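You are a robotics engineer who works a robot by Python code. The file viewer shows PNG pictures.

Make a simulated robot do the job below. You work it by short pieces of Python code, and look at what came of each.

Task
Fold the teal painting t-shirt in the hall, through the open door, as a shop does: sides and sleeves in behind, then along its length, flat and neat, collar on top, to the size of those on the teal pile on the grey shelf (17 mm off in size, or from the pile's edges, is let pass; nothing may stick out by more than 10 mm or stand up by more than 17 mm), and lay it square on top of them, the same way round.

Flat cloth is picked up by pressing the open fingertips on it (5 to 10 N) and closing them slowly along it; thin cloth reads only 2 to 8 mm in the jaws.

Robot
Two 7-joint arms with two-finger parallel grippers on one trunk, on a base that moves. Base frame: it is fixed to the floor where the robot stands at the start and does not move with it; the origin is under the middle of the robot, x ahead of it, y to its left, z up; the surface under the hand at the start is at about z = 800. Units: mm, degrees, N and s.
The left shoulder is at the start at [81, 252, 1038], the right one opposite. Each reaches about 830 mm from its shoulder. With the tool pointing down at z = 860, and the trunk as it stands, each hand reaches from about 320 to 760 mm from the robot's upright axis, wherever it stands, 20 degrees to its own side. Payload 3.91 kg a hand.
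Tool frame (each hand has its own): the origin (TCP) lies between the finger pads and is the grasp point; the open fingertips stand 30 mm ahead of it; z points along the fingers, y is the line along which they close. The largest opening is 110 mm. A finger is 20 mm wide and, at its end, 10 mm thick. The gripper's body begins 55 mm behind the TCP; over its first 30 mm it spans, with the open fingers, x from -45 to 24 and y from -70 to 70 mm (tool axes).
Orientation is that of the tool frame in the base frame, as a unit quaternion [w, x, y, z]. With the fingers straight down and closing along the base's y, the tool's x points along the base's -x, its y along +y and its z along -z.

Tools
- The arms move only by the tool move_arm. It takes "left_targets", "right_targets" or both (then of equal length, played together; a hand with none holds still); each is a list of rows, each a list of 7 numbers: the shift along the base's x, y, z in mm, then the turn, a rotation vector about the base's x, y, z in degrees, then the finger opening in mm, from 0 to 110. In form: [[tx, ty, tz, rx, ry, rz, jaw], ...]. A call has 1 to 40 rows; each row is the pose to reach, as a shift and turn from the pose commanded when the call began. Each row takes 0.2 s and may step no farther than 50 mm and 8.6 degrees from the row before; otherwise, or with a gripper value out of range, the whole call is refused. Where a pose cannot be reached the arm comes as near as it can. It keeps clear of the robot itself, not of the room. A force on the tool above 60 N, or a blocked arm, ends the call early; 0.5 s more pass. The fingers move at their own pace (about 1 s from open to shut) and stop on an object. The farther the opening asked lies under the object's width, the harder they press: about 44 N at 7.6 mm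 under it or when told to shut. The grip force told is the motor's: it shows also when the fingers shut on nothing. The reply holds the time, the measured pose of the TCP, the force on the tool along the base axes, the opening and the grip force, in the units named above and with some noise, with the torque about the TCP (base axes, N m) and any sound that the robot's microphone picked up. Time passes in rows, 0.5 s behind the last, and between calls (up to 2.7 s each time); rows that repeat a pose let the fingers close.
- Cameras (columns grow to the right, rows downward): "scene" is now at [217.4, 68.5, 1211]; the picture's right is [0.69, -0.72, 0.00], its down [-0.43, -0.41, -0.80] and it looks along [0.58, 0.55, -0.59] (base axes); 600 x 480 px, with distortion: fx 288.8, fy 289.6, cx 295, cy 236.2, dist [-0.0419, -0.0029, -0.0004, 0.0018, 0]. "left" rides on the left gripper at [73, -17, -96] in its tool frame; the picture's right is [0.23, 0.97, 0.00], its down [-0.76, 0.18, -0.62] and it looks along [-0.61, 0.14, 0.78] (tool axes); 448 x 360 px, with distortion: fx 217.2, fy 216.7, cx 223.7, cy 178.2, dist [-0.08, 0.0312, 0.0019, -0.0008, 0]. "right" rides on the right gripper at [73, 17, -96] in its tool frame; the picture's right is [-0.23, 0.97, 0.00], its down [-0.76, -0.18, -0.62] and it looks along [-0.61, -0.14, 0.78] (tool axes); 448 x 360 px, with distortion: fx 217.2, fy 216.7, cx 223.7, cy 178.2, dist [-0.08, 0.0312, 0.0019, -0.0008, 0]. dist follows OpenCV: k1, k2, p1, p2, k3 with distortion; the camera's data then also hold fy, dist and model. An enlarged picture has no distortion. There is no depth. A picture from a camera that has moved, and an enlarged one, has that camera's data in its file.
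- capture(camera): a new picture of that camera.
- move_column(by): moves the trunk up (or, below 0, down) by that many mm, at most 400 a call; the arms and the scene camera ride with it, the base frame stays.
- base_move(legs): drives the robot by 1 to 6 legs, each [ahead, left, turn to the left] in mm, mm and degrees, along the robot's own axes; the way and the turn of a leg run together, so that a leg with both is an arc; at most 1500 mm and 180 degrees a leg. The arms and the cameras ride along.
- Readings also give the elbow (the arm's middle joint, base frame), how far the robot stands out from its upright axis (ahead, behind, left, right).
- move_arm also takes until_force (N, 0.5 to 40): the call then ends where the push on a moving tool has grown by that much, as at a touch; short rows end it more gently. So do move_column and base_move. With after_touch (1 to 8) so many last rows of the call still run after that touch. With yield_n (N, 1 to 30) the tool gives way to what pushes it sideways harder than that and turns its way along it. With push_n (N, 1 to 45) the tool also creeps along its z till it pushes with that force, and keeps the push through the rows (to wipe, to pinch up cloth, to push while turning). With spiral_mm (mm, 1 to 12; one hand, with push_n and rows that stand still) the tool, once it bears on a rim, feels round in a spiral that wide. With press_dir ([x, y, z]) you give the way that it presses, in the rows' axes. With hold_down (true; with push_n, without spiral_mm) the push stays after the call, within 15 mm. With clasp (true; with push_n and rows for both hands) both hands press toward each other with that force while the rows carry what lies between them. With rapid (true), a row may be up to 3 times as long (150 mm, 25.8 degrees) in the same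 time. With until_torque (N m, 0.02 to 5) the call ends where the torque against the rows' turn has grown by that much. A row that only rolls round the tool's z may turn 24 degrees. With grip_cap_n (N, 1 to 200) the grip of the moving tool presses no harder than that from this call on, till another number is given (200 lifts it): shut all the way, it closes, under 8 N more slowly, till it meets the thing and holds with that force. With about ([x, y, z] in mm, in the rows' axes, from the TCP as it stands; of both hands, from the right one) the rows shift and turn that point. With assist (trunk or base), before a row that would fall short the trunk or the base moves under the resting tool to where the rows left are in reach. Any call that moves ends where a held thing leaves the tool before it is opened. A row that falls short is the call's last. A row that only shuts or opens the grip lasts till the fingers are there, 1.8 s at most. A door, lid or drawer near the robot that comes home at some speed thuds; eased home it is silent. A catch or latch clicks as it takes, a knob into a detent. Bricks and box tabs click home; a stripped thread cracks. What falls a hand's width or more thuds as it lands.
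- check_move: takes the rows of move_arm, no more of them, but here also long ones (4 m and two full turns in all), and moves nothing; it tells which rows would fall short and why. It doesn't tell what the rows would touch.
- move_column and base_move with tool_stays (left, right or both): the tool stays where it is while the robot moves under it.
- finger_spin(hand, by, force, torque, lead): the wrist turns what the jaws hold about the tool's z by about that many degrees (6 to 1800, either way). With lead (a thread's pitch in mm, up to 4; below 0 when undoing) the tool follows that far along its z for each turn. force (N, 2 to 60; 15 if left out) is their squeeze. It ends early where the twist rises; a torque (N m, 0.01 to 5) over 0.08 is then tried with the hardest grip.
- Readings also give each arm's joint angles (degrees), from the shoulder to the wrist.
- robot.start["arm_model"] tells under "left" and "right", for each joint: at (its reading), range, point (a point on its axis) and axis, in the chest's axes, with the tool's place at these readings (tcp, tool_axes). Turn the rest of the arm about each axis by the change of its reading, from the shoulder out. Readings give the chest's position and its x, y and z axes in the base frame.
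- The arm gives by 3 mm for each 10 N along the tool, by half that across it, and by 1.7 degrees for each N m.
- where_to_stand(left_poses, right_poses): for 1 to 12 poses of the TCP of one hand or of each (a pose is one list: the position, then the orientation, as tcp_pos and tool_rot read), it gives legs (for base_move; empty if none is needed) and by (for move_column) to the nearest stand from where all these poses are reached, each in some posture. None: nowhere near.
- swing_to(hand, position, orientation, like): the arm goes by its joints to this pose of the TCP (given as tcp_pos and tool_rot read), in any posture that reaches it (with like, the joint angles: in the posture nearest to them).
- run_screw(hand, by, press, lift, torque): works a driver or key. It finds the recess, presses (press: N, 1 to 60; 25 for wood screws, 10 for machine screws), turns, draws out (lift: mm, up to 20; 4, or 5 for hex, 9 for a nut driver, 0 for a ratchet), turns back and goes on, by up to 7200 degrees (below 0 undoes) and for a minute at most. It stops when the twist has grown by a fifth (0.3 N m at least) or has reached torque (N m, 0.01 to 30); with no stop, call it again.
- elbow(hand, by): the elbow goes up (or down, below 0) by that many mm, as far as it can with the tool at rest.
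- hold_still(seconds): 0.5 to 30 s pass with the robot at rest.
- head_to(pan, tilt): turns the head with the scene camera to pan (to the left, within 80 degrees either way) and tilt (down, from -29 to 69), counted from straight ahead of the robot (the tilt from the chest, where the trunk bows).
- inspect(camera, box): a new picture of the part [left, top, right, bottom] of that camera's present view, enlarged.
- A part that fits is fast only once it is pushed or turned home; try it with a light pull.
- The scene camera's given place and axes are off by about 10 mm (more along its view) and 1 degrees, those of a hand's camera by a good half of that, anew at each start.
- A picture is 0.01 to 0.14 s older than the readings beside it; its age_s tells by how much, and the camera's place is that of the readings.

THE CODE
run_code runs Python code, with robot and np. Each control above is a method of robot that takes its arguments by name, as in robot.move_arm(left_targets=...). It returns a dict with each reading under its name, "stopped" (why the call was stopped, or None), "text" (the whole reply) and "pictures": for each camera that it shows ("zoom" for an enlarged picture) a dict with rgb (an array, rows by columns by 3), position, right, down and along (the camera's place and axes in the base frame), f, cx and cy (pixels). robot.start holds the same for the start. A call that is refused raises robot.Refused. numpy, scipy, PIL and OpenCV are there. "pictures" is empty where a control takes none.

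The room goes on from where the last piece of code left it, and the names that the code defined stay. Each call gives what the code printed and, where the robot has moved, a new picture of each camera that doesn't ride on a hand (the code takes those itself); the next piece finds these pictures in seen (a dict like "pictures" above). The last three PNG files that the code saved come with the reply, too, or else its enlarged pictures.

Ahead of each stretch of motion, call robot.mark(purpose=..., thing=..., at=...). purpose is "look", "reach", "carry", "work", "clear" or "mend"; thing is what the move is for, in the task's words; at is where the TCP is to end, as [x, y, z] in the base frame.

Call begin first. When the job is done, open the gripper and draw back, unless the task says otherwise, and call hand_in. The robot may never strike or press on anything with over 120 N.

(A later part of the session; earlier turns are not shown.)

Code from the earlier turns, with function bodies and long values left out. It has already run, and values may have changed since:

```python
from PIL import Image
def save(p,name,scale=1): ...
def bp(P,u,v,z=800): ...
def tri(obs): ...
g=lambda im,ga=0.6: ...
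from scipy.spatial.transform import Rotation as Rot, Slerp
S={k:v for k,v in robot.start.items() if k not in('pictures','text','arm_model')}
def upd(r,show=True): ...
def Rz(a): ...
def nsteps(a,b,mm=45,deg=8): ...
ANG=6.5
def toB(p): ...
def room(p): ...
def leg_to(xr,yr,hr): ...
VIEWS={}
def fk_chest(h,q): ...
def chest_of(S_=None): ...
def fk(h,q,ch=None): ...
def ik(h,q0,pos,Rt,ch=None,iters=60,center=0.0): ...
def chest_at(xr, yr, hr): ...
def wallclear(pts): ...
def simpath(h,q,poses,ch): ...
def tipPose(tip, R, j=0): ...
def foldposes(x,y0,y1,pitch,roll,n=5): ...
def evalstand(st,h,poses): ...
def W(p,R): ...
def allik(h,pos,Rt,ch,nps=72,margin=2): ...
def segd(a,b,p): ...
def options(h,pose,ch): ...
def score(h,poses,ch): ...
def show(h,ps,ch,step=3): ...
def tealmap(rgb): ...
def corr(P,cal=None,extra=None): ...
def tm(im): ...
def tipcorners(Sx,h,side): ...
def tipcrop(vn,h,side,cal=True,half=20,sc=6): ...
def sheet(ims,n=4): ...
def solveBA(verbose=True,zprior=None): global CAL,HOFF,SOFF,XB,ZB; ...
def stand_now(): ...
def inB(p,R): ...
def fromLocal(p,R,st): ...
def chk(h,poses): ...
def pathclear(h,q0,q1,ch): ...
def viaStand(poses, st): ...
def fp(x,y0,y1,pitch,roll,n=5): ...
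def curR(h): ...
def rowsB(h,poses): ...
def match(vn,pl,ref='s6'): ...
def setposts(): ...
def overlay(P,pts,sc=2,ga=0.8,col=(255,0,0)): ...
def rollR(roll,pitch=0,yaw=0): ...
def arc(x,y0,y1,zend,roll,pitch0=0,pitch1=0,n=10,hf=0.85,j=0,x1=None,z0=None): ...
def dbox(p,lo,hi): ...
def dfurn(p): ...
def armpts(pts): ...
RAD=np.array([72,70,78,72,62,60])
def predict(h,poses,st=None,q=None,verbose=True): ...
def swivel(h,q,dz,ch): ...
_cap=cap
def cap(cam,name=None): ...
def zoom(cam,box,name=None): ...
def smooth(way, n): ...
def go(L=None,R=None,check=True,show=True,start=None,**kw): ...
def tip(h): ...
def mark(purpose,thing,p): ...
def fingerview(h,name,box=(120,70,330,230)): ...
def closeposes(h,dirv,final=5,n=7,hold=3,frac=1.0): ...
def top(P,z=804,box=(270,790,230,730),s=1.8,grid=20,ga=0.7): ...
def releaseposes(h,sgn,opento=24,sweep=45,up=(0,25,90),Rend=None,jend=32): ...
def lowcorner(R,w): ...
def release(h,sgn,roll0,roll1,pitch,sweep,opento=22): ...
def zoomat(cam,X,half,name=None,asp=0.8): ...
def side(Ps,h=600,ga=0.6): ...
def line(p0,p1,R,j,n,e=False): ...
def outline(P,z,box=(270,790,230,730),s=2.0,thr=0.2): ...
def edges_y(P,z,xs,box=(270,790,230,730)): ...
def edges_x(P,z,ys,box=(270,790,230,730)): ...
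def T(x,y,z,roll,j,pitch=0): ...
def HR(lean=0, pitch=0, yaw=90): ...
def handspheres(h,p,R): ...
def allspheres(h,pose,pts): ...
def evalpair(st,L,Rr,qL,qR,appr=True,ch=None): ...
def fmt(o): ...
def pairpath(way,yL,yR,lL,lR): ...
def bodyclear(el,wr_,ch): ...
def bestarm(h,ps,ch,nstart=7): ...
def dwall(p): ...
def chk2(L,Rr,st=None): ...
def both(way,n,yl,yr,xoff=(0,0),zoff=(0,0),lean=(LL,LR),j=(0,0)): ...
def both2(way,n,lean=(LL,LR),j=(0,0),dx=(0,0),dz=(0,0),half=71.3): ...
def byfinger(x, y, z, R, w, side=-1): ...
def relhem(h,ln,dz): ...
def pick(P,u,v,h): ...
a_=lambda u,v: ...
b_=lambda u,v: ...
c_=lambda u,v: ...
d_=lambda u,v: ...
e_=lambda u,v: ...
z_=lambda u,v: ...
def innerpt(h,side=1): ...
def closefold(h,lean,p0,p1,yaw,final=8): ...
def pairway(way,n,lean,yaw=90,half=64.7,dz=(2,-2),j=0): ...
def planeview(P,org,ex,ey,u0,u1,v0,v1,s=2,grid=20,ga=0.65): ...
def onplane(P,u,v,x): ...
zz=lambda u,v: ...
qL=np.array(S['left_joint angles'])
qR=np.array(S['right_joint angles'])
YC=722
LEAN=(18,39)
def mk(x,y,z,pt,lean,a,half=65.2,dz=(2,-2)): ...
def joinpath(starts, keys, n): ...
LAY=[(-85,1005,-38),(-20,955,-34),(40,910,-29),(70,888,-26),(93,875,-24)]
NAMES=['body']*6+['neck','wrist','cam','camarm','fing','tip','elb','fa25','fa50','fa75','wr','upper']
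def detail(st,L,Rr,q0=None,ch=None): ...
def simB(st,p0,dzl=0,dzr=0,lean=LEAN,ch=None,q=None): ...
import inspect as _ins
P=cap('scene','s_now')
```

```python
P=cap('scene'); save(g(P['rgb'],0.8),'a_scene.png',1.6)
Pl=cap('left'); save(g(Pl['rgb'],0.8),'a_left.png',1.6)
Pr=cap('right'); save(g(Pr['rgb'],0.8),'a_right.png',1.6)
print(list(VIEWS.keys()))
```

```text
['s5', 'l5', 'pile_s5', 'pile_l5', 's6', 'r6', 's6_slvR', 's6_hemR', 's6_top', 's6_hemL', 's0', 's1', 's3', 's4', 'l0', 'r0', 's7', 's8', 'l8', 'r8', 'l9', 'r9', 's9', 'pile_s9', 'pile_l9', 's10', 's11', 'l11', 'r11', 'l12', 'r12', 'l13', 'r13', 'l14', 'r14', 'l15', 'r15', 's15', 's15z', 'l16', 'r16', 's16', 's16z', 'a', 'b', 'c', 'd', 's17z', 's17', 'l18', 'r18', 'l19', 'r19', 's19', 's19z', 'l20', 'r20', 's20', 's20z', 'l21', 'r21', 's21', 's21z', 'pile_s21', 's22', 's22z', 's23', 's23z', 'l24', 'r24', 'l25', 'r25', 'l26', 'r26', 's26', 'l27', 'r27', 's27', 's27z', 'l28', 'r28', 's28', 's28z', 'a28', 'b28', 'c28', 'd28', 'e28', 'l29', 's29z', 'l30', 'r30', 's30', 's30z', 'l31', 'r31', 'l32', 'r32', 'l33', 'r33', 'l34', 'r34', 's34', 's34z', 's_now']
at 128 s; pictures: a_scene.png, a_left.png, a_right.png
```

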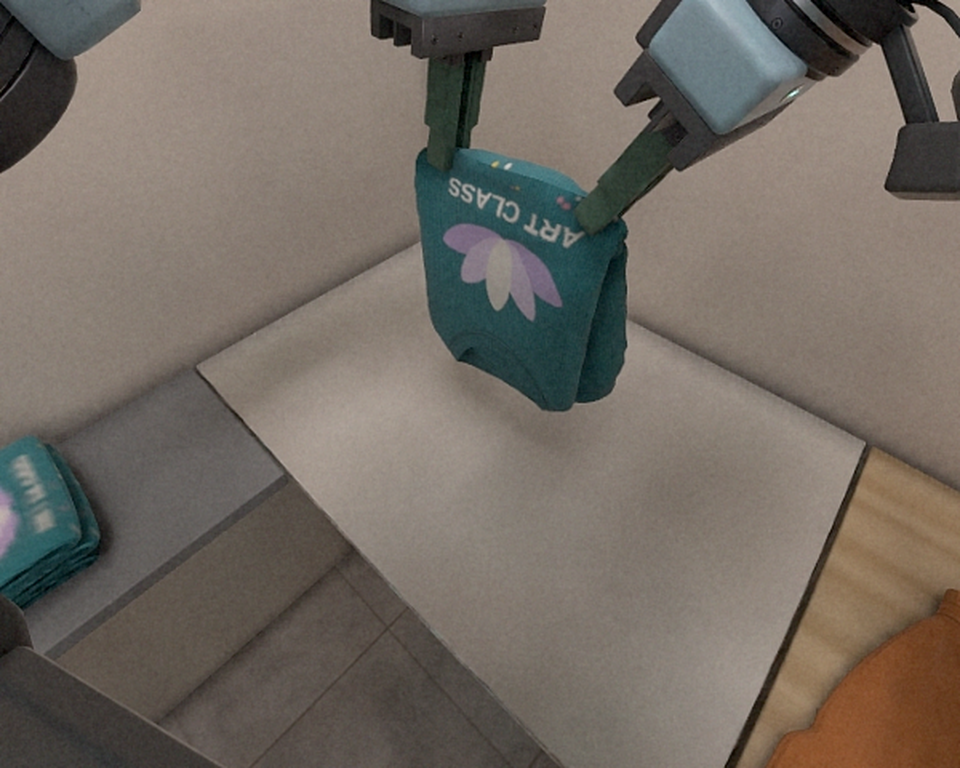

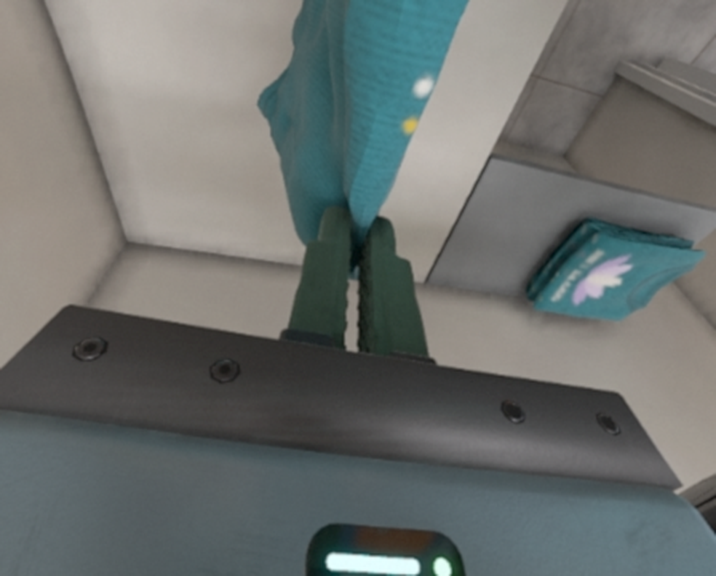

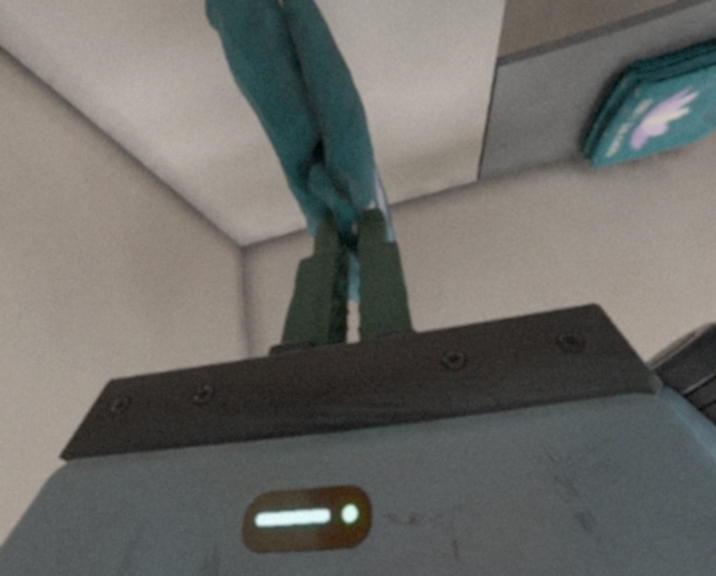

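```python
qL=np.array(S['left_joint angles']); qR=np.array(S['right_joint angles'])
def simC(st,p0,dzl=0,dzr=0,lean=LEAN,x0=-125,pe=-24,ch=None,q=None):
    ch=ch or chest_at(*st); qs=q or [swivel('left',qL,dzl,ch) if dzl else qL,swivel('right',qR,dzr,ch) if dzr else qR]; starts=[]
    for h,q_ in zip(('left','right'),qs):
        p,R,_,_=fk(h,q_,ch); starts.append((p,Rot.from_matrix(R),0))
    A=joinpath(starts,[mk(x0+60,YC-25,1088,p0*0.8,(lean[0]-2,lean[1]-2),10),mk(x0+8,YC-3,1072,p0,lean,0),mk(x0,YC,1040,p0,lean,0)],10)
    lay=[(x,z,p0+(pe-p0)*(i+1)/5) for i,(x,z,_) in enumerate(LAY)]
    B=joinpath([A[0][-1],A[1][-1]],[mk(x,YC,z,pt,lean,0) for x,z,pt in lay],6)
    return A,B,evalpair(st,A[0]+B[0],A[1]+B[1],qs[0],qs[1],False,ch)
import time; t0=time.time()
for st in [(30,140,76),(10,130,72),(20,125,70),(30,120,66),(10,150,78),(0,120,66)]:
    for dzl in (0,45):
        for p0 in (-30,-35):
            A,B,o=simC(st,p0,dzl); print(st,dzl,p0,fmt(o),'leg',round(np.hypot(381-st[0],96-st[1])))
print(time.time()-t0)
```

```text
(30, 140, 76) 0 -30 l err 0 jm 1 wall 32 furn 150 body 155 | r err 0 jm 5 wall 146 furn 86 body 70 | pair -13 leg 354
(30, 140, 76) 0 -35 l err 0 jm 1 wall 30 furn 152 body 154 | r err 0 jm 7 wall 146 furn 83 body 75 | pair -14 leg 354
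(30, 140, 76) 45 -30 l err 0 jm 6 wall 31 furn 154 body 152 | r err 0 jm 5 wall 146 furn 86 body 70 | pair -8 leg 354
(30, 140, 76) 45 -35 l err 0 jm 4 wall 30 furn 154 body 152 | r err 0 jm 7 wall 146 furn 83 body 75 | pair -11 leg 354
(10, 130, 72) 0 -30 l err 0 jm 1 wall 30 furn 151 body 159 | r err 0 jm 4 wall 166 furn 85 body 77 | pair -10 leg 373
(10, 130, 72) 0 -35 l err 0 jm 1 wall 32 furn 152 body 158 | r err 0 jm 5 wall 166 furn 82 body 82 | pair -11 leg 373
(10, 130, 72) 45 -30 l err 0 jm 6 wall 32 furn 154 body 157 | r err 0 jm 4 wall 166 furn 85 body 77 | pair -5 leg 373
(10, 130, 72) 45 -35 l err 0 jm 4 wall 32 furn 154 body 157 | r err 0 jm 5 wall 166 furn 82 body 82 | pair -9 leg 373
(20, 125, 70) 0 -30 l err 0 jm 1 wall 30 furn 152 body 170 | r err 0 jm 1 wall 169 furn 105 body 78 | pair -11 leg 362
(20, 125, 70) 0 -35 l err 0 jm 1 wall 32 furn 153 body 169 | r err 0 jm 2 wall 169 furn 86 body 82 | pair -12 leg 362
(20, 125, 70) 45 -30 l err 0 jm 5 wall 32 furn 155 body 167 | r err 0 jm 1 wall 169 furn 105 body 78 | pair -7 leg 362
(20, 125, 70) 45 -35 l err 0 jm 3 wall 32 furn 155 body 167 | r err 0 jm 2 wall 169 furn 86 body 82 | pair -10 leg 362
(30, 120, 66) 0 -30 l err 0 jm 1 wall 30 furn 154 body 189 | r err 22 jm 1 wall 169 furn 145 body 35 | pair -11 leg 352
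(30, 120, 66) 0 -35 l err 0 jm 1 wall 32 furn 156 body 187 | r err 9 jm 1 wall 169 furn 145 body 47 | pair -11 leg 352
(30, 120, 66) 45 -30 l err 0 jm 4 wall 32 furn 157 body 187 | r err 22 jm 1 wall 169 furn 145 body 35 | pair -8 leg 352
(30, 120, 66) 45 -35 l err 0 jm 2 wall 32 furn 157 body 187 | r err 9 jm 1 wall 169 furn 145 body 47 | pair -11 leg 352
(10, 150, 78) 0 -30 l err 0 jm 1 wall 22 furn 149 body 143 | r err 0 jm 11 wall 133 furn 83 body 64 | pair -10 leg 375
(10, 150, 78) 0 -35 l err 0 jm 1 wall 21 furn 150 body 142 | r err 0 jm 12 wall 132 furn 79 body 66 | pair -12 leg 375
(10, 150, 78) 45 -30 l err 0 jm 6 wall 22 furn 153 body 140 | r err 0 jm 11 wall 133 furn 83 body 64 | pair -4 leg 375
(10, 150, 78) 45 -35 l err 0 jm 5 wall 21 furn 153 body 140 | r err 0 jm 12 wall 132 furn 79 body 66 | pair -8 leg 375
(0, 120, 66) 0 -30 l err 0 jm 1 wall 25 furn 153 body 176 | r err 0 jm 1 wall 169 furn 133 body 74 | pair -6 leg 382
(0, 120, 66) 0 -35 l err 0 jm 1 wall 32 furn 154 body 175 | r err 0 jm 1 wall 169 furn 99 body 85 | pair -7 leg 382
(0, 120, 66) 45 -30 l err 0 jm 4 wall 28 furn 155 body 174 | r err 0 jm 1 wall 169 furn 133 body 74 | pair -4 leg 382
(0, 120, 66) 45 -35 l err 0 jm 2 wall 32 furn 155 body 174 | r err 0 jm 1 wall 169 furn 99 body 85 | pair -7 leg 382
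0.8958985805511475
at 128 s; pictures: none, as the robot has not moved
```

```python
st=(10,135,73); s0=stand_now(); print(s0, leg_to(*st))
for t in np.linspace(0,1,7):
    s_=tuple(np.array(s0)*(1-t)+np.array(st)*t); ch=chest_at(*s_); row=[]
    for h,q in(('left',qL),('right',qR)):
        p,R,pts,_=fk(h,q,ch); c,r=allspheres(h,(p,Rot.from_matrix(R)),pts); w=dwall(c)-r
        row.append((h,np.round(p+R@[0,0,30]),round(w.min()),NAMES[w.argmin()]))
    print(np.round(s_),row)
for p0 in(-30,-34):
    A,B,o=simC(st,p0,0); print(fmt(o)); print(chk2(A[0]+B[0],A[1]+B[1],st))
detail(st,A[0]+B[0],A[1]+B[1])
```

```text
(np.float64(45.76235846652753), np.float64(122.5070469302931), 23.1) [-15.087448100843009, 36.07825815426349, 49.9]
[ 46. 123.  23.] [('left', array([ 490.,  507., 1108.]), 165, 'elb'), ('right', array([ 491.,  375., 1104.]), 184, 'elb')]
[ 40. 125.  31.] [('left', array([ 424.,  569., 1108.]), 140, 'elb'), ('right', array([ 444.,  439., 1104.]), 180, 'elb')]
[ 34. 127.  40.] [('left', array([ 350.,  622., 1108.]), 125, 'elb'), ('right', array([ 389.,  496., 1104.]), 187, 'elb')]
[ 28. 129.  48.] [('left', array([ 269.,  664., 1108.]), 115, 'fa50'), ('right', array([ 325.,  546., 1104.]), 204, 'elb')]
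[ 22. 131.  56.] [('left', array([ 183.,  696., 1108.]), 81, 'body'), ('right', array([ 256.,  587., 1104.]), 223, 'body')]
[ 16. 133.  65.] [('left', array([  93.,  715., 1108.]), 55, 'body'), ('right', array([ 182.,  618., 1104.]), 183, 'body')]
[ 10. 135.  73.] [('left', array([   2.,  722., 1108.]), 43, 'body'), ('right', array([ 104.,  639., 1104.]), 152, 'body')]
l err 0 jm 1 wall 29 furn 150 body 157 | r err 0 jm 5 wall 159 furn 84 body 74 | pair -9
right hand would fall short: row 9, 10 (row 9: the arm would meet the robot's body; short by 22.0 mm and 3.0 degrees; another posture of the arm reaches the last pose; with assist the robot looks for a place from which the rows are in reach)
l err 0 jm 1 wall 32 furn 152 body 156 | r err 0 jm 6 wall 158 furn 82 body 78 | pair -10
every row is in reach
0 [  -1.  726. 1108.] pair 12 cam body wall 41 body qL [ 146.   23.  -93.   73.  103. -114.  112.] qR [118.   9. -52.  93.  84. -96.  19.]
1 [  -6.  730. 1107.] pair 11 cam body wall 38 body qL [ 148.   22.  -96.   72.  103. -114.  106.] qR [117.   8. -52.  95.  82. -95.  26.]
2 [ -16.  736. 1105.] pair 11 cam body wall 37 body qL [ 149.   21.  -99.   71.  103. -114.   98.] qR [116.   7. -52.  97.  79. -93.  36.]
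3 [ -29.  743. 1102.] pair 10 cam body wall 36 body qL [ 150.   21. -103.   72.  102. -114.   89.] qR [116.   4. -54.  99.  75. -91.  47.]
4 [ -46.  750. 1098.] pair 10 cam body wall 36 body qL [ 151.   22. -105.   74.  100. -114.   81.] qR [115.   1. -55.  99.  69. -89.  58.]
5 [ -64.  757. 1093.] pair 10 cam body wall 37 body qL [ 151.   24. -107.   77.   97. -114.   72.] qR [115.  -4. -58.  99.  63. -87.  70.]
6 [ -84.  765. 1088.] pair 7 fa50 body wall 39 body qL [ 152.   26. -109.   80.   93. -113.   65.] qR [114.  -9. -60.  96.  56. -86.  80.]
7 [-109.  780. 1080.] pair -9 fa50 body wall 34 body qL [ 152.   29. -111.   84.   88. -111.   59.] qR [114. -15. -63.  91.  49. -83.  87.]
8 [-121.  786. 1066.] pair -10 fa50 body wall 33 body qL [ 151.   31. -112.   87.   85. -109.   57.] qR [113. -17. -65.  89.  45. -82.  91.]
9 [-125.  787. 1042.] pair -4 fa50 body wall 32 body qL [ 150.   32. -113.   89.   84. -107.   58.] qR [110. -16. -67.  89.  43. -80.  92.]
10 [-101.  787. 1021.] pair 4 fa50 body wall 32 body qL [ 147.   30. -113.   88.   84. -105.   61.] qR [108. -12. -69.  94.  42. -80.  91.]
11 [-64. 787. 990.] pair 9 cam body wall 32 body qL [ 143.   25. -112.   85.   84. -103.   65.] qR [105.  -6. -71.  99.  42. -79.  91.]
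12 [-19. 787. 956.] pair 9 cam body wall 32 body qL [ 139.   18. -112.   79.   84. -101.   67.] qR [102.   2. -72. 105.  41. -77.  89.]
13 [ 26. 787. 922.] pair 9 cam body wall 32 body qL [ 134.   12. -112.   72.   84.  -98.   69.] qR [ 99.   9. -74. 109.  40. -74.  86.]
14 [ 65. 787. 893.] pair 9 cam body wall 32 body qL [ 130.    6. -111.   64.   83.  -95.   69.] qR [ 96.  15. -75. 111.  39. -72.  83.]
15 [ 93. 787. 877.] pair 9 cam body wall 32 body qL [ 128.    2. -111.   59.   83.  -93.   69.] qR [ 96.  19. -76. 112.  39. -71.  81.]
at 128 s; pictures: scene
```

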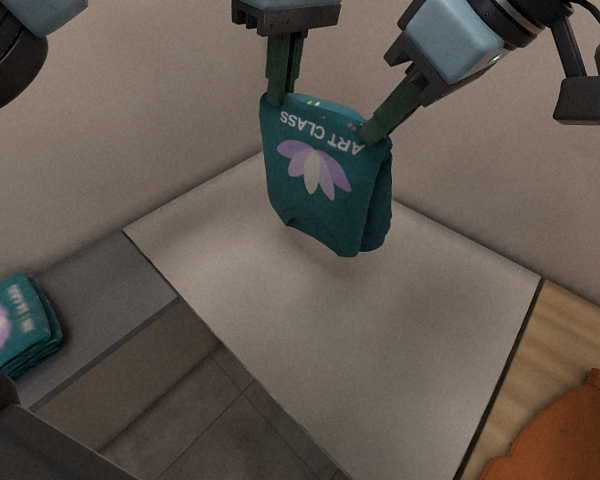

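```python
st=(10,133,73)
mark('carry','folded teal t-shirt to the teal pile',[53,680,1130])
r=upd(robot.base_move(legs=[leg_to(*st)])); STAND=8
print(stand_now(), tip('left'), tip('right'))
P=cap('scene','s35'); save(g(P['rgb'],0.8),'a_scene.png',1.6)
Pl=cap('left','l35'); save(g(Pl['rgb'],0.8),'a_left.png',1.6)
Pr=cap('right','r35'); save(g(Pr['rgb'],0.8),'a_right.png',1.6)
```

```text
t 131.1 stopped: None
  left [-86.0, 710.0, 1138.9] [0.009, 0.956, -0.277, -0.095] F [0.8, -0.7, 0.2] w 5.6 g 17.6 elb [-297.1, 545.1, 1228.0] q [144.4, 23.0, -88.4, 73.5, 101.5, -115.2, 117.7]
  right [33.5, 636.1, 1131.5] [-0.04, 0.924, -0.277, -0.262] F [0.2, -1.3, -0.7] w 6.3 g 16.5 elb [340.0, 487.0, 1106.2] q [118.5, 9.4, -51.6, 90.5, 85.1, -97.6, 13.0]
  base [-3.8, 131.4, 81.0] out [620.0, 300.0, 430.0, 360.0] chest [5.0, 186.0, 1106.1] head [20.0, 48.1]
(np.float64(11.099329237531911), np.float64(130.98551404822163), 74.5) [ -10.5  716.9 1109.4] [  92.3  636.3 1105.7]
at 132 s; pictures: scene, a_scene.png, a_left.png, a_right.png
```

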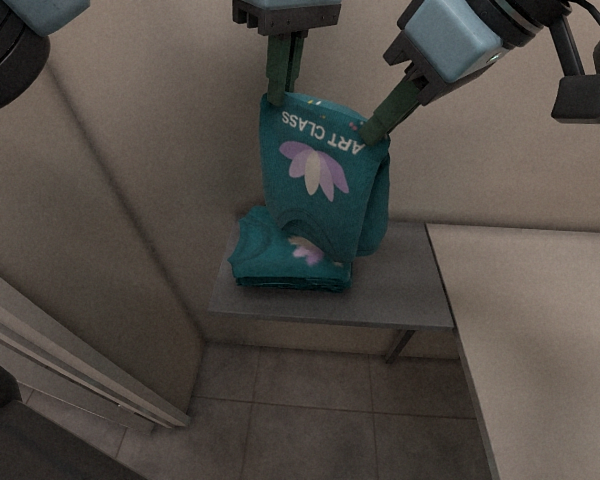

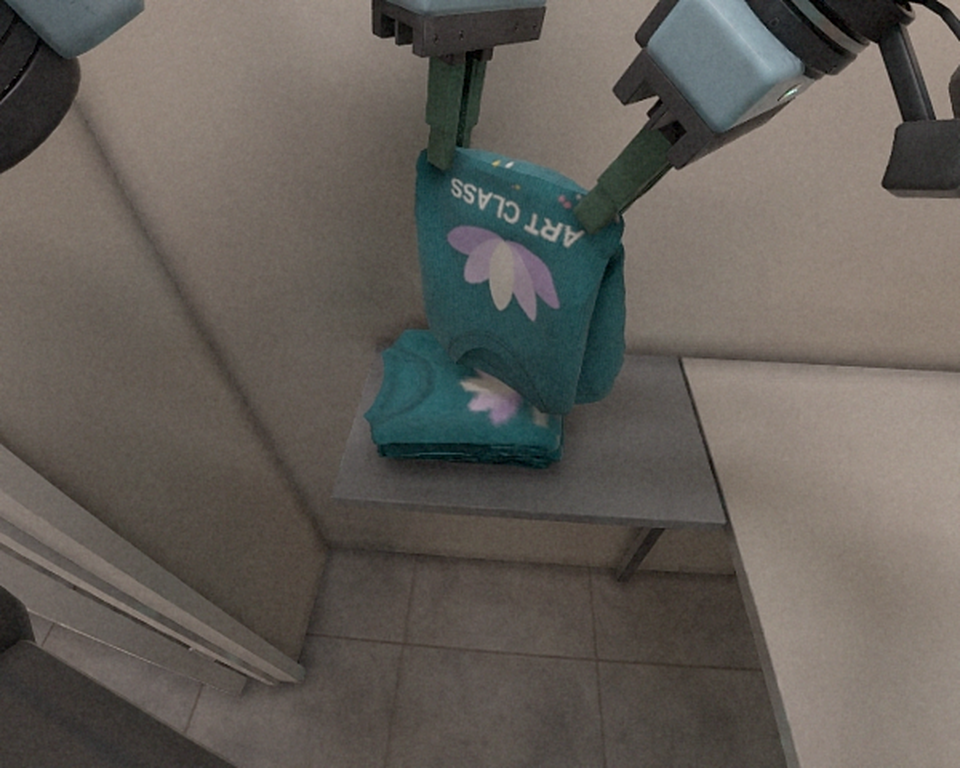

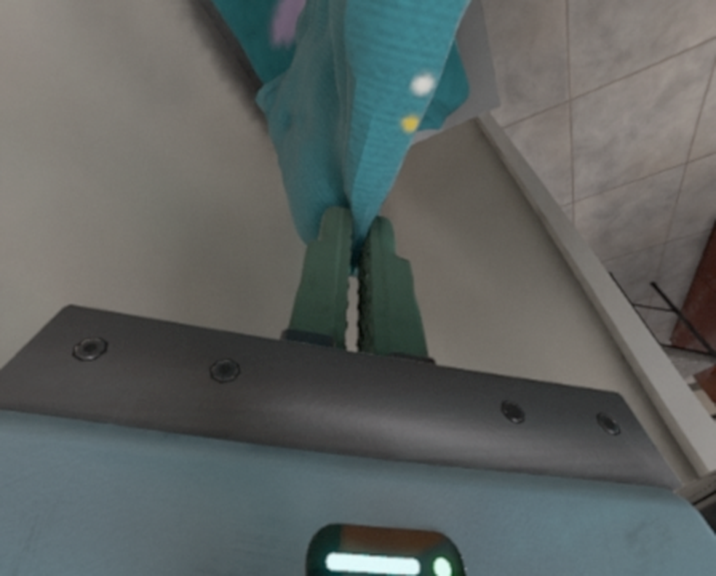

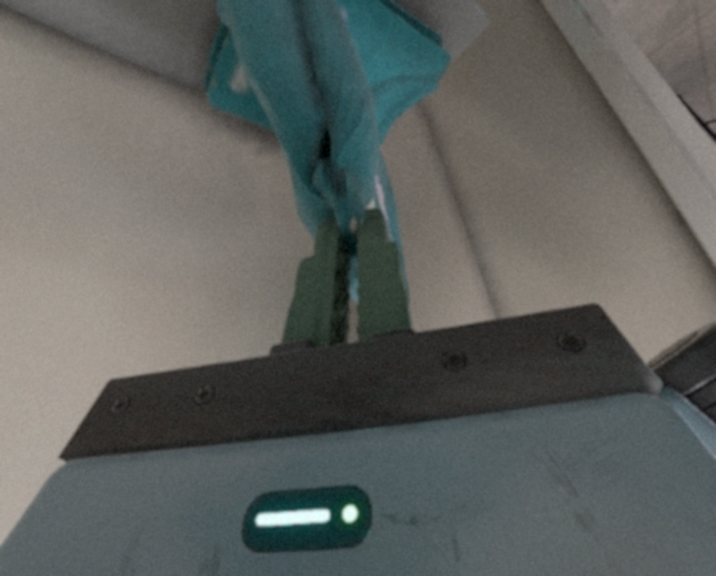

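```python
Z=zoom('scene',[195,170,445,345],'pile_s35'); save(g(Z['rgb'],0.6),'a_zoom.png',1)
print(Z['rgb'].shape, room(corr(Z)['position']))
im=top(Z,853,box=(-160,200,580,840),s=3,grid=20,ga=0.55); save(im,'a_top853.png') if isinstance(im,np.ndarray) else im.save('a_top853.png')
im=top(P,797,box=(-200,340,560,860),s=2,grid=20,ga=0.55); save(im,'a_top797.png') if isinstance(im,np.ndarray) else im.save('a_top797.png')
```

```text
(479, 600, 3) [  39.8  355.7 1257.4]
at 133 s; pictures: a_zoom.png, a_top853.png, a_top797.png
```

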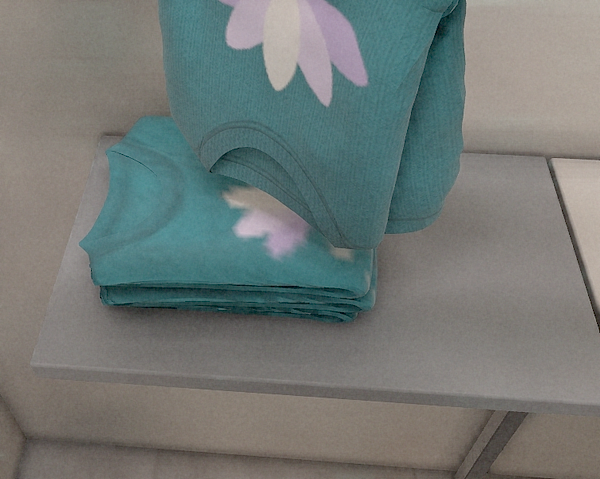

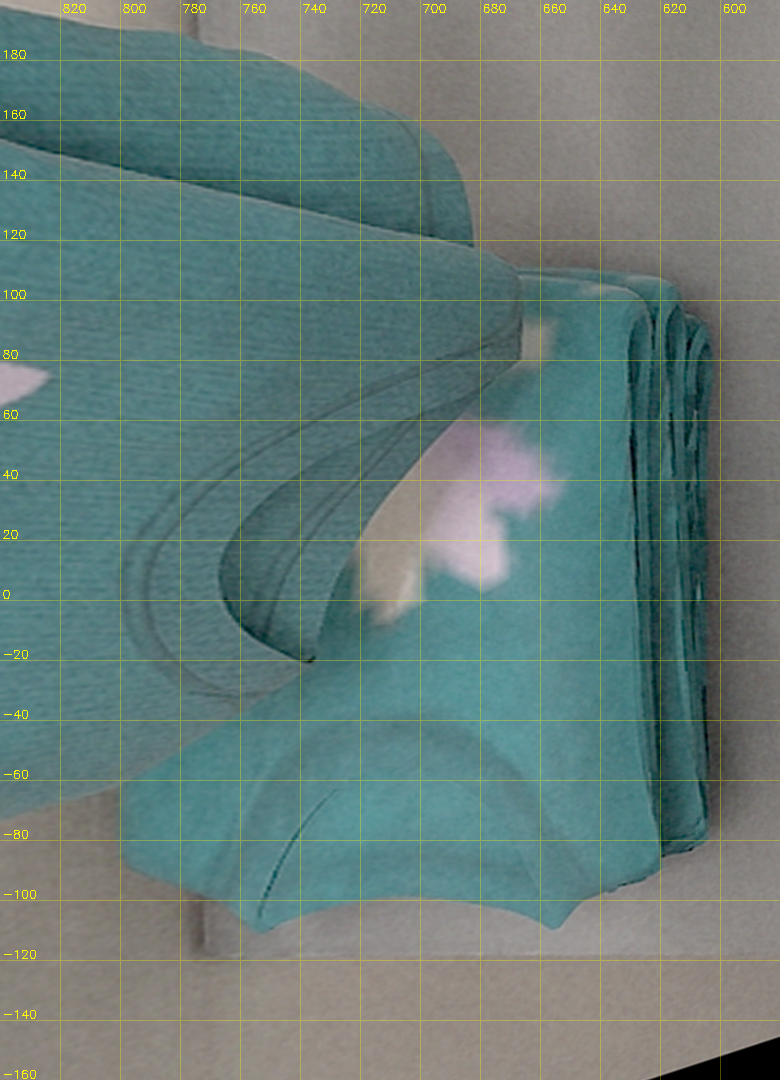

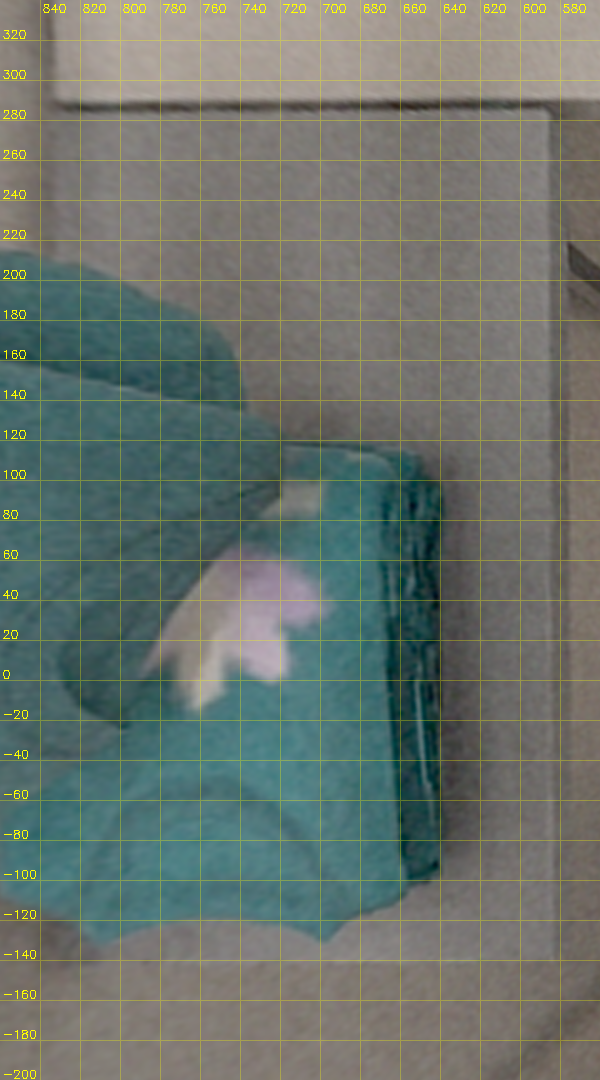

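```python
for k in['pile_s5','pile_l5','pile_s9','pile_l9','pile_s21','pile_s35']:
    V=VIEWS[k]; print(k,V['rgb'].shape,np.round(room(corr(V)['position'])),V.get('stand'))
ims=[Image.fromarray(g(VIEWS[k]['rgb'],0.6)).resize((600,480)) for k in['pile_s5','pile_s9','pile_s21','pile_l5','pile_l9','pile_s35']]
W=Image.new('RGB',(1800,960))
for i,im in enumerate(ims): W.paste(im,((i%3)*600,(i//3)*480))
W.save('a_all.png')
```

```text
pile_s5 (479, 600, 3) [ 147.  348. 1230.] 1
pile_l5 (358, 448, 3) [  50.  581. 1155.] 1
pile_s9 (479, 600, 3) [  44.  342. 1190.] 3
pile_l9 (358, 448, 3) [  31.  447. 1032.] 3
pile_s21 (479, 600, 3) [ 201.  380. 1190.] 5
pile_s35 (479, 600, 3) [  40.  356. 1257.] 8
at 133 s; pictures: a_all.png
```

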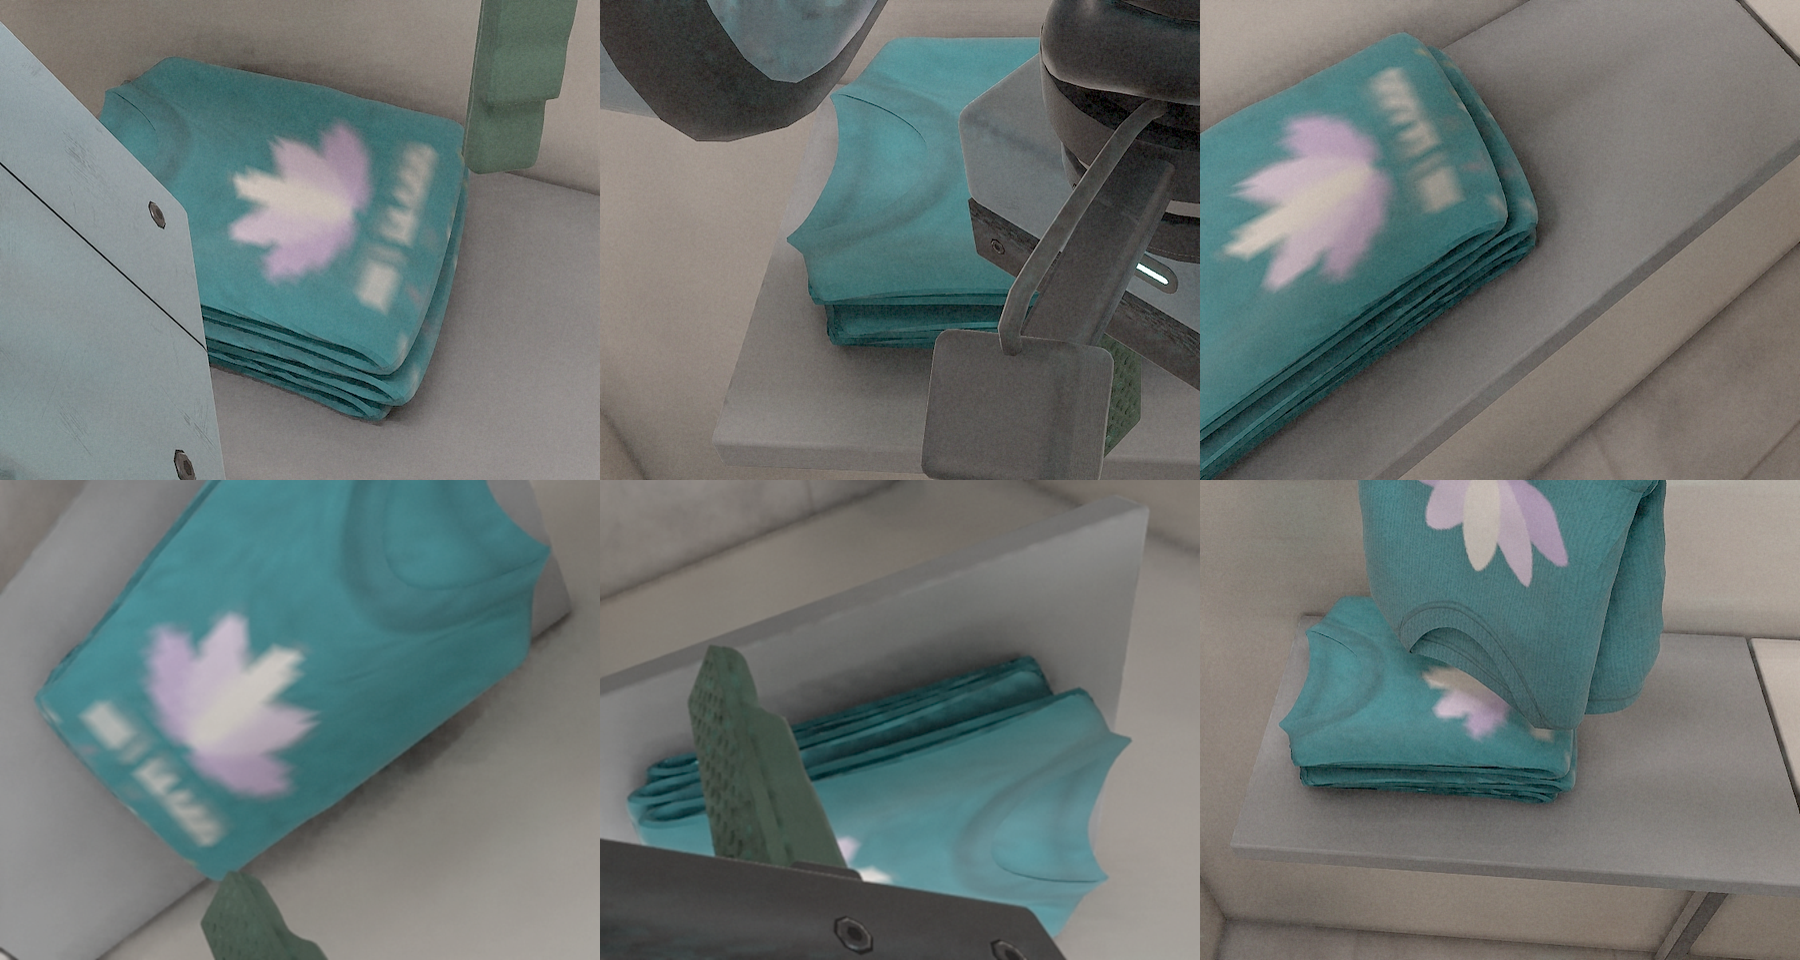

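```python
K=['pile_s5','pile_s9','pile_s21','pile_l5','pile_l9','pile_s35']
def ob(i,u,v): return pick(VIEWS[K[i]],u-(i%3)*600,v-(i//3)*480,480)
pts={'far collar tip':[(0,105,91),(1,831,95),(3,551,545),(4,1109,878),(5,1305,628)],
 'near collar tip':[(1,787,240),(4,1132,740),(5,1279,724)],
 'near shoulder':[(1,815,302),(4,1085,690),(5,1297,764)],
 'shelf corner':[(1,713,433),(4,1148,508),(5,1231,846)],
 'near petal tip':[(0,268,279),(2,1267,290),(3,152,628),(5,1476,740)],
 'near fold corner':[(0,392,372),(2,1503,224),(3,38,692),(5,1568,773)],
 'far fold corner':[(0,463,124),(2,1412,34),(3,222,878)],
 'bottom near -x corner':[(1,833,345),(4,1030,657),(5,1305,786)]}
for n,l in pts.items():
    X,e=tri([ob(*a) for a in l]); print(n,np.round(room(X),1),np.round(e,1))
    for z in(835,845,855): print('    z',z,[ (K[a[0]][5:],tuple(np.round(room(bp(*ob(*a),z))[:2]).astype(int).tolist())) for a in l])
```

```text
far collar tip [-107.5  748.3  858.9] [2.1 2.5 0.4 2.2 2.5]
    z 835 [('s5', (-121, 772)), ('s9', (-118, 774)), ('l5', (-120, 761)), ('l9', (-127, 795)), ('s35', (-119, 775))]
    z 845 [('s5', (-115, 761)), ('s9', (-114, 761)), ('l5', (-115, 756)), ('l9', (-119, 777)), ('s35', (-115, 765))]
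    z 855 [('s5', (-108, 751)), ('s9', (-109, 749)), ('l5', (-110, 750)), ('l9', (-111, 759)), ('s35', (-111, 755))]
near collar tip [-106.   650.3  859.4] [2.2 2.5 0.8]
    z 835 [('s9', (-117, 670)), ('l9', (-125, 683)), ('s35', (-116, 668))]
    z 845 [('s9', (-112, 661)), ('l9', (-117, 671)), ('s35', (-112, 661))]
    z 855 [('s9', (-108, 651)), ('l9', (-109, 659)), ('s35', (-109, 654))]
near shoulder [-85.7 615.9 859.9] [2.3 1.9 0.5]
    z 835 [('s9', (-96, 634)), ('l9', (-103, 643)), ('s35', (-94, 633))]
    z 845 [('s9', (-92, 625)), ('l9', (-96, 633)), ('s35', (-90, 626))]
    z 855 [('s9', (-88, 617)), ('l9', (-89, 623)), ('s35', (-87, 620))]
shelf corner [-131.5  577.4  813.3] [0.4 2.8 2.5]
    z 835 [('s9', (-122, 564)), ('l9', (-115, 567)), ('s35', (-123, 564))]
    z 845 [('s9', (-117, 557)), ('l9', (-108, 561)), ('s35', (-119, 559))]
    z 855 [('s9', (-112, 551)), ('l9', (-100, 555)), ('s35', (-116, 554))]
near petal tip [ 37.5 633.  889.2] [ 9.  11.5  5.7  6.2]
    z 835 [('s5', (29, 669)), ('s21', (-6, 691)), ('l5', (36, 650)), ('s35', (37, 665))]
    z 845 [('s5', (32, 661)), ('s21', (-1, 682)), ('l5', (37, 648)), ('s35', (38, 658))]
    z 855 [('s5', (35, 652)), ('s21', (5, 673)), ('l5', (37, 646)), ('s35', (38, 650))]
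near fold corner [101.5 627.5 851.5] [1.1 0.4 3.  2.3]
    z 835 [('s5', (101, 639)), ('s21', (97, 639)), ('l5', (101, 629)), ('s35', (106, 641))]
    z 845 [('s5', (102, 632)), ('s21', (100, 632)), ('l5', (100, 628)), ('s35', (104, 634))]
    z 855 [('s5', (103, 624)), ('s21', (103, 625)), ('l5', (98, 626)), ('s35', (103, 627))]
far fold corner [ 99.3 806.8 843.1] [3.8 2.3 4.5]
    z 835 [('s5', (99, 822)), ('s21', (99, 816)), ('l5', (97, 809))]
    z 845 [('s5', (100, 810)), ('s21', (102, 804)), ('l5', (96, 801))]
    z 855 [('s5', (101, 798)), ('s21', (105, 791)), ('l5', (94, 794))]
bottom near -x corner [-85.7 620.1 826.2] [2.7 3.  0.4]
    z 835 [('s9', (-83, 610)), ('l9', (-80, 616)), ('s35', (-84, 615))]
    z 845 [('s9', (-79, 603)), ('l9', (-75, 607)), ('s35', (-81, 608))]
    z 855 [('s9', (-76, 595)), ('l9', (-69, 599)), ('s35', (-78, 602))]
at 133 s; pictures: none, as the robot has not moved
```

```python
YC=721; p0=-34; x0=-122
c_,C_=chest_of(); ch=(room(c_),Rz(-ANG).as_matrix()@C_)
qL=np.array(S['left_joint angles']); qR=np.array(S['right_joint angles'])
starts=[curR('left'),curR('right')]; starts=[(s[0],s[1],0) for s in starts]
A=joinpath(starts,[mk(x0+62,YC-22,1090,p0*0.8,(LEAN[0]-2,LEAN[1]-2),10),mk(x0,YC,1062,p0,LEAN,0)],12)
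lay=[(-85,1008,-32),(-20,955,-30),(40,908,-28),(70,885,-26),(93,870,-24)]
B=joinpath([A[0][-1],A[1][-1]],[mk(x0+6,YC,1040,p0,LEAN,0)]+[mk(x,YC,z,pt,LEAN,0) for x,z,pt in lay],10)
print(fmt(evalpair(None,A[0]+B[0],A[1]+B[1],qL,qR,False,ch)))
print(chk2(A[0]+B[0],A[1]+B[1]))
detail(None,A[0]+B[0],A[1]+B[1],ch=ch)
print([round(float(np.linalg.norm((a[0]+a[1].apply([0,0,30]))-(b[0]+b[1].apply([0,0,30])))),1) for a,b in zip(A[0],A[1])])
```

```text
l err 0 jm 1 wall 33 furn 146 body 151 | r err 0 jm 8 wall 158 furn 79 body 84 | pair -13
every row is in reach
0 [ -10.  720. 1109.] pair 11 cam body wall 45 body qL [ 146.   22.  -92.   72.  103. -114.  114.] qR [118.  10. -51.  92.  85. -97.  17.]
1 [ -10.  723. 1109.] pair 11 cam body wall 43 body qL [ 147.   21.  -95.   71.  103. -114.  109.] qR [117.  10. -51.  94.  83. -96.  22.]
2 [ -12.  728. 1108.] pair 11 cam body wall 40 body qL [ 148.   19.  -97.   69.  103. -114.  103.] qR [117.   9. -51.  96.  82. -94.  29.]
3 [ -18.  734. 1107.] pair 11 cam body wall 38 body qL [ 149.   19. -100.   68.  103. -114.   96.] qR [116.   8. -52.  98.  79. -93.  37.]
4 [ -26.  740. 1105.] pair 11 cam body wall 37 body qL [ 150.   18. -102.   68.  102. -114.   89.] qR [116.   6. -53.  99.  76. -91.  45.]
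5 [ -37.  747. 1102.] pair 11 cam body wall 36 body qL [ 150.   19. -104.   69.  100. -114.   82.] qR [115.   4. -54. 100.  71. -90.  54.]
6 [ -49.  753. 1099.] pair 10 cam body wall 36 body qL [ 150.   19. -106.   71.   98. -114.   75.] qR [115.   1. -56. 100.  67. -88.  63.]
7 [ -62.  759. 1095.] pair 10 cam body wall 36 body qL [ 150.   21. -107.   73.   95. -113.   69.] qR [115.  -3. -57.  99.  62. -88.  71.]
8 [ -75.  765. 1090.] pair 4 fa50 body wall 37 body qL [ 151.   22. -108.   75.   93. -113.   64.] qR [114.  -6. -59.  97.  58. -87.  78.]
9 [ -92.  773. 1082.] pair -3 fa50 body wall 36 body qL [ 151.   25. -110.   79.   90. -111.   60.] qR [114.  -9. -61.  95.  53. -85.  84.]
10 [-109.  780. 1072.] pair -9 fa50 body wall 34 body qL [ 151.   27. -111.   82.   87. -109.   57.] qR [113. -13. -63.  92.  48. -83.  88.]
11 [-122.  786. 1064.] pair -13 fa50 body wall 33 body qL [ 151.   29. -112.   84.   85. -108.   55.] qR [112. -15. -65.  89.  45. -82.  91.]
12 [-118.  786. 1046.] pair -8 fa50 body wall 33 body qL [ 149.   29. -113.   85.   84. -107.   57.] qR [110. -14. -66.  91.  43. -81.  92.]
13 [-104.  786. 1027.] pair -1 fa50 body wall 33 body qL [ 147.   28. -113.   85.   84. -105.   59.] qR [109. -12. -68.  93.  42. -81.  92.]
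14 [ -80.  786. 1006.] pair 7 fa50 body wall 33 body qL [ 144.   25. -112.   83.   84. -104.   62.] qR [106.  -8. -69.  97.  42. -80.  91.]
15 [-53. 786. 983.] pair 9 cam body wall 33 body qL [ 142.   21. -112.   81.   84. -102.   64.] qR [104.  -3. -71. 101.  41. -79.  90.]
16 [-24. 786. 960.] pair 9 cam body wall 33 body qL [ 139.   17. -112.   77.   84. -100.   65.] qR [102.   2. -72. 105.  41. -78.  89.]
17 [  5. 786. 937.] pair 9 cam body wall 33 body qL [ 136.   13. -112.   73.   84.  -99.   67.] qR [100.   7. -73. 108.  40. -76.  88.]
18 [ 32. 786. 916.] pair 9 cam body wall 33 body qL [ 133.    8. -112.   67.   83.  -97.   67.] qR [ 98.  12. -74. 110.  39. -74.  86.]
19 [ 57. 786. 897.] pair 9 cam body wall 33 body qL [ 130.    4. -112.   63.   83.  -95.   67.] qR [ 96.  15. -74. 111.  39. -73.  84.]
20 [ 77. 786. 882.] pair 9 cam body wall 33 body qL [ 128.    1. -111.   58.   83.  -94.   67.] qR [ 95.  18. -75. 112.  38. -71.  83.]
21 [ 93. 786. 872.] pair 9 cam body wall 33 body qL [ 127.   -1. -111.   55.   82.  -92.   67.] qR [ 95.  21. -76. 112.  38. -71.  82.]
[130.6, 130.6, 130.6, 130.5, 130.5, 130.5, 130.5, 130.5, 130.5, 130.5, 130.5, 130.5]
at 133 s; pictures: scene
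```

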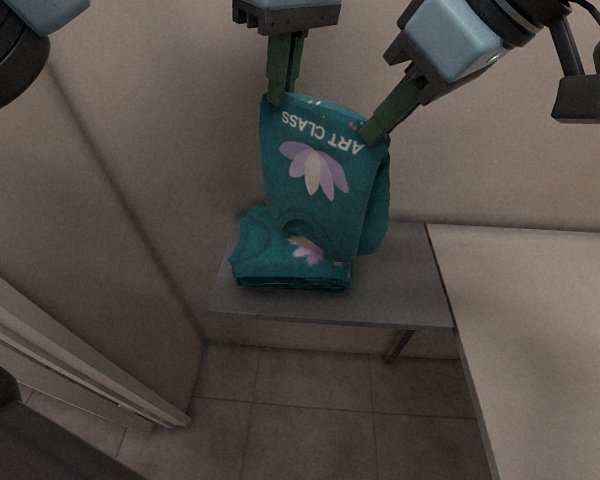

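```python
mark('carry','folded teal t-shirt onto the teal pile',[x0+17,YC,1085])
r=go(A[0],A[1])
print(tip('left'),tip('right'))
P=cap('scene','s36'); save(g(P['rgb'],0.7),'a_scene.png',1.6)
Pl=cap('left','l36'); save(g(Pl['rgb'],0.7),'a_left.png',1.6)
Pr=cap('right','r36'); save(g(Pr['rgb'],0.7),'a_right.png',1.6)
```

```text
left err 0.1 wall 46 furn 302 jm 1 q [ 151.   29. -112.   84.   85. -108.   55.] elbow [-272.  564. 1241.]
  right err 0.1 wall 196 furn 183 jm 8 q [112. -15. -65.  89.  45. -82.  91.] elbow [ 246.  465. 1067.]
t 135.6 stopped: None
  left [-193.9, 759.9, 1087.5] [0.115, 0.675, -0.662, -0.305] F [0.3, -0.7, 0.0] w 5.6 g 17.4 elb [-330.1, 524.2, 1253.0] q [153.6, 27.9, -117.1, 84.4, 87.9, -104.9, 55.4]
  right [-180.9, 620.3, 1079.1] [0.007, -0.61, 0.672, 0.42] F [0.9, -2.3, -1.8] w 6.3 g 16.6 elb [191.1, 490.1, 1066.0] q [112.5, -15.8, -64.6, 88.8, 44.6, -82.0, 90.7]
  base [-3.8, 131.3, 81.0] out [630.0, 300.0, 470.0, 320.0] chest [5.4, 185.7, 1105.4] head [20.0, 48.1]
  >> left joints allow a turn about the tool's z of: [220.0, -110.0]
  >> right joints allow a turn about the tool's z of: [10.0, -180.0]
[-122.6  786.3 1063.9] [-122.6  655.6 1059.7]
at 136 s; pictures: scene, a_scene.png, a_left.png, a_right.png
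```

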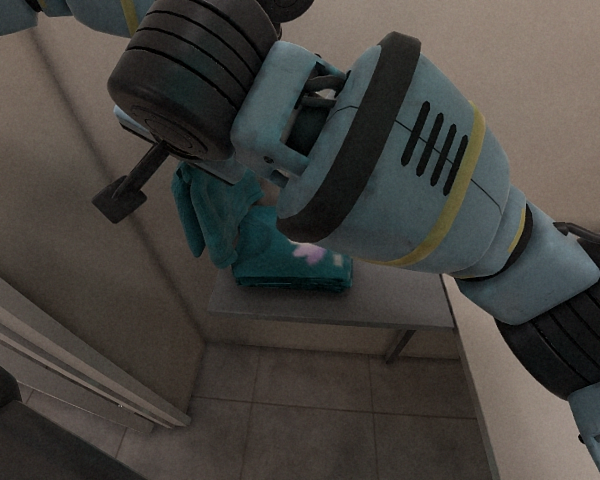

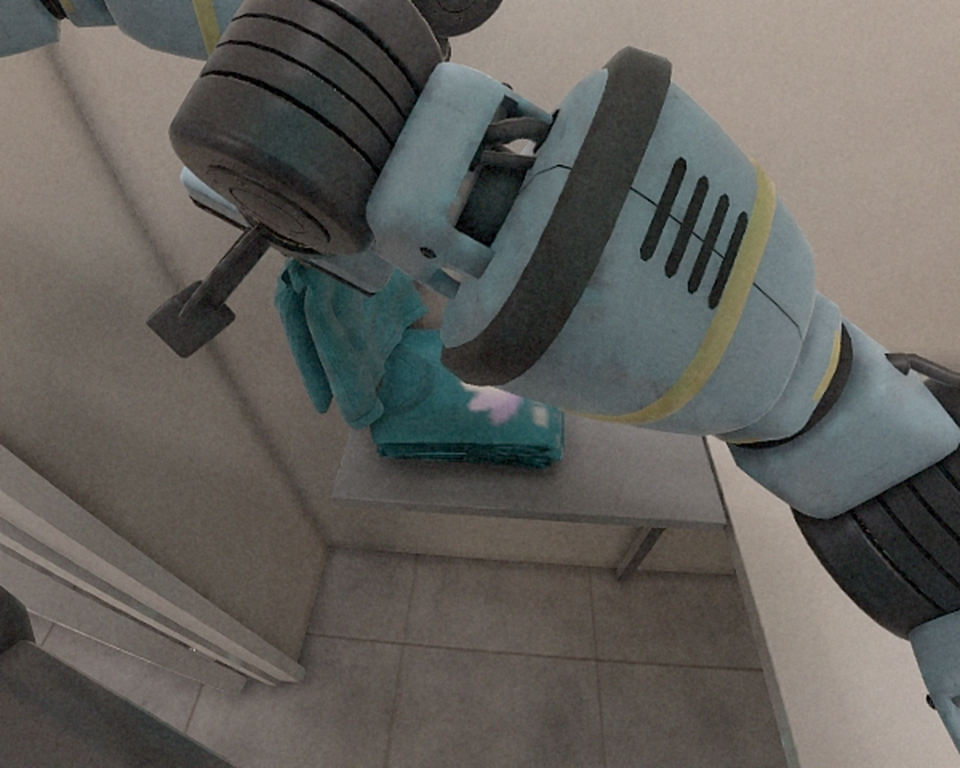

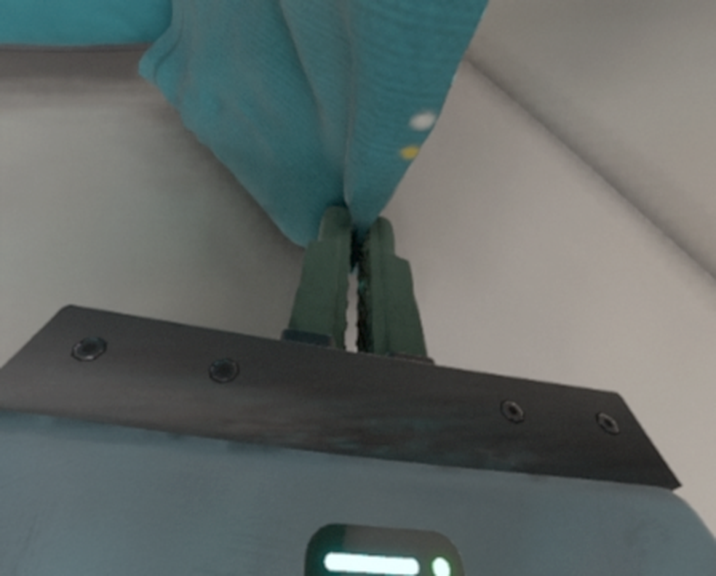

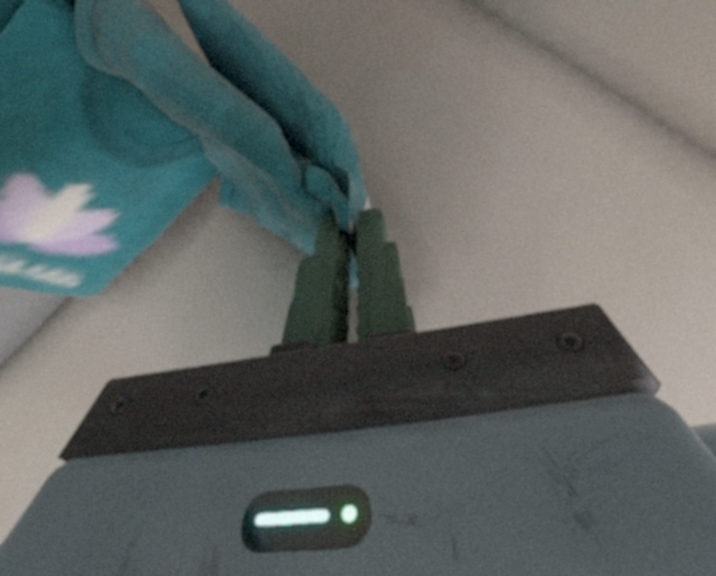

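```python
Z=zoom('scene',[155,150,315,300],'s36z'); save(g(Z['rgb'],0.55),'a_zoom.png',1.5)
Zr=zoom('right',[0,0,250,200],'r36z'); save(g(Zr['rgb'],0.6),'a_r.png',2)
Zl=zoom('left',[60,0,310,200],'l36z'); save(g(Zl['rgb'],0.6),'a_l.png',2)
print(Z['rgb'].shape,Zr['rgb'].shape)
```

```text
(479, 600, 3) (358, 448, 3)
at 138 s; pictures: a_zoom.png, a_r.png, a_l.png
```

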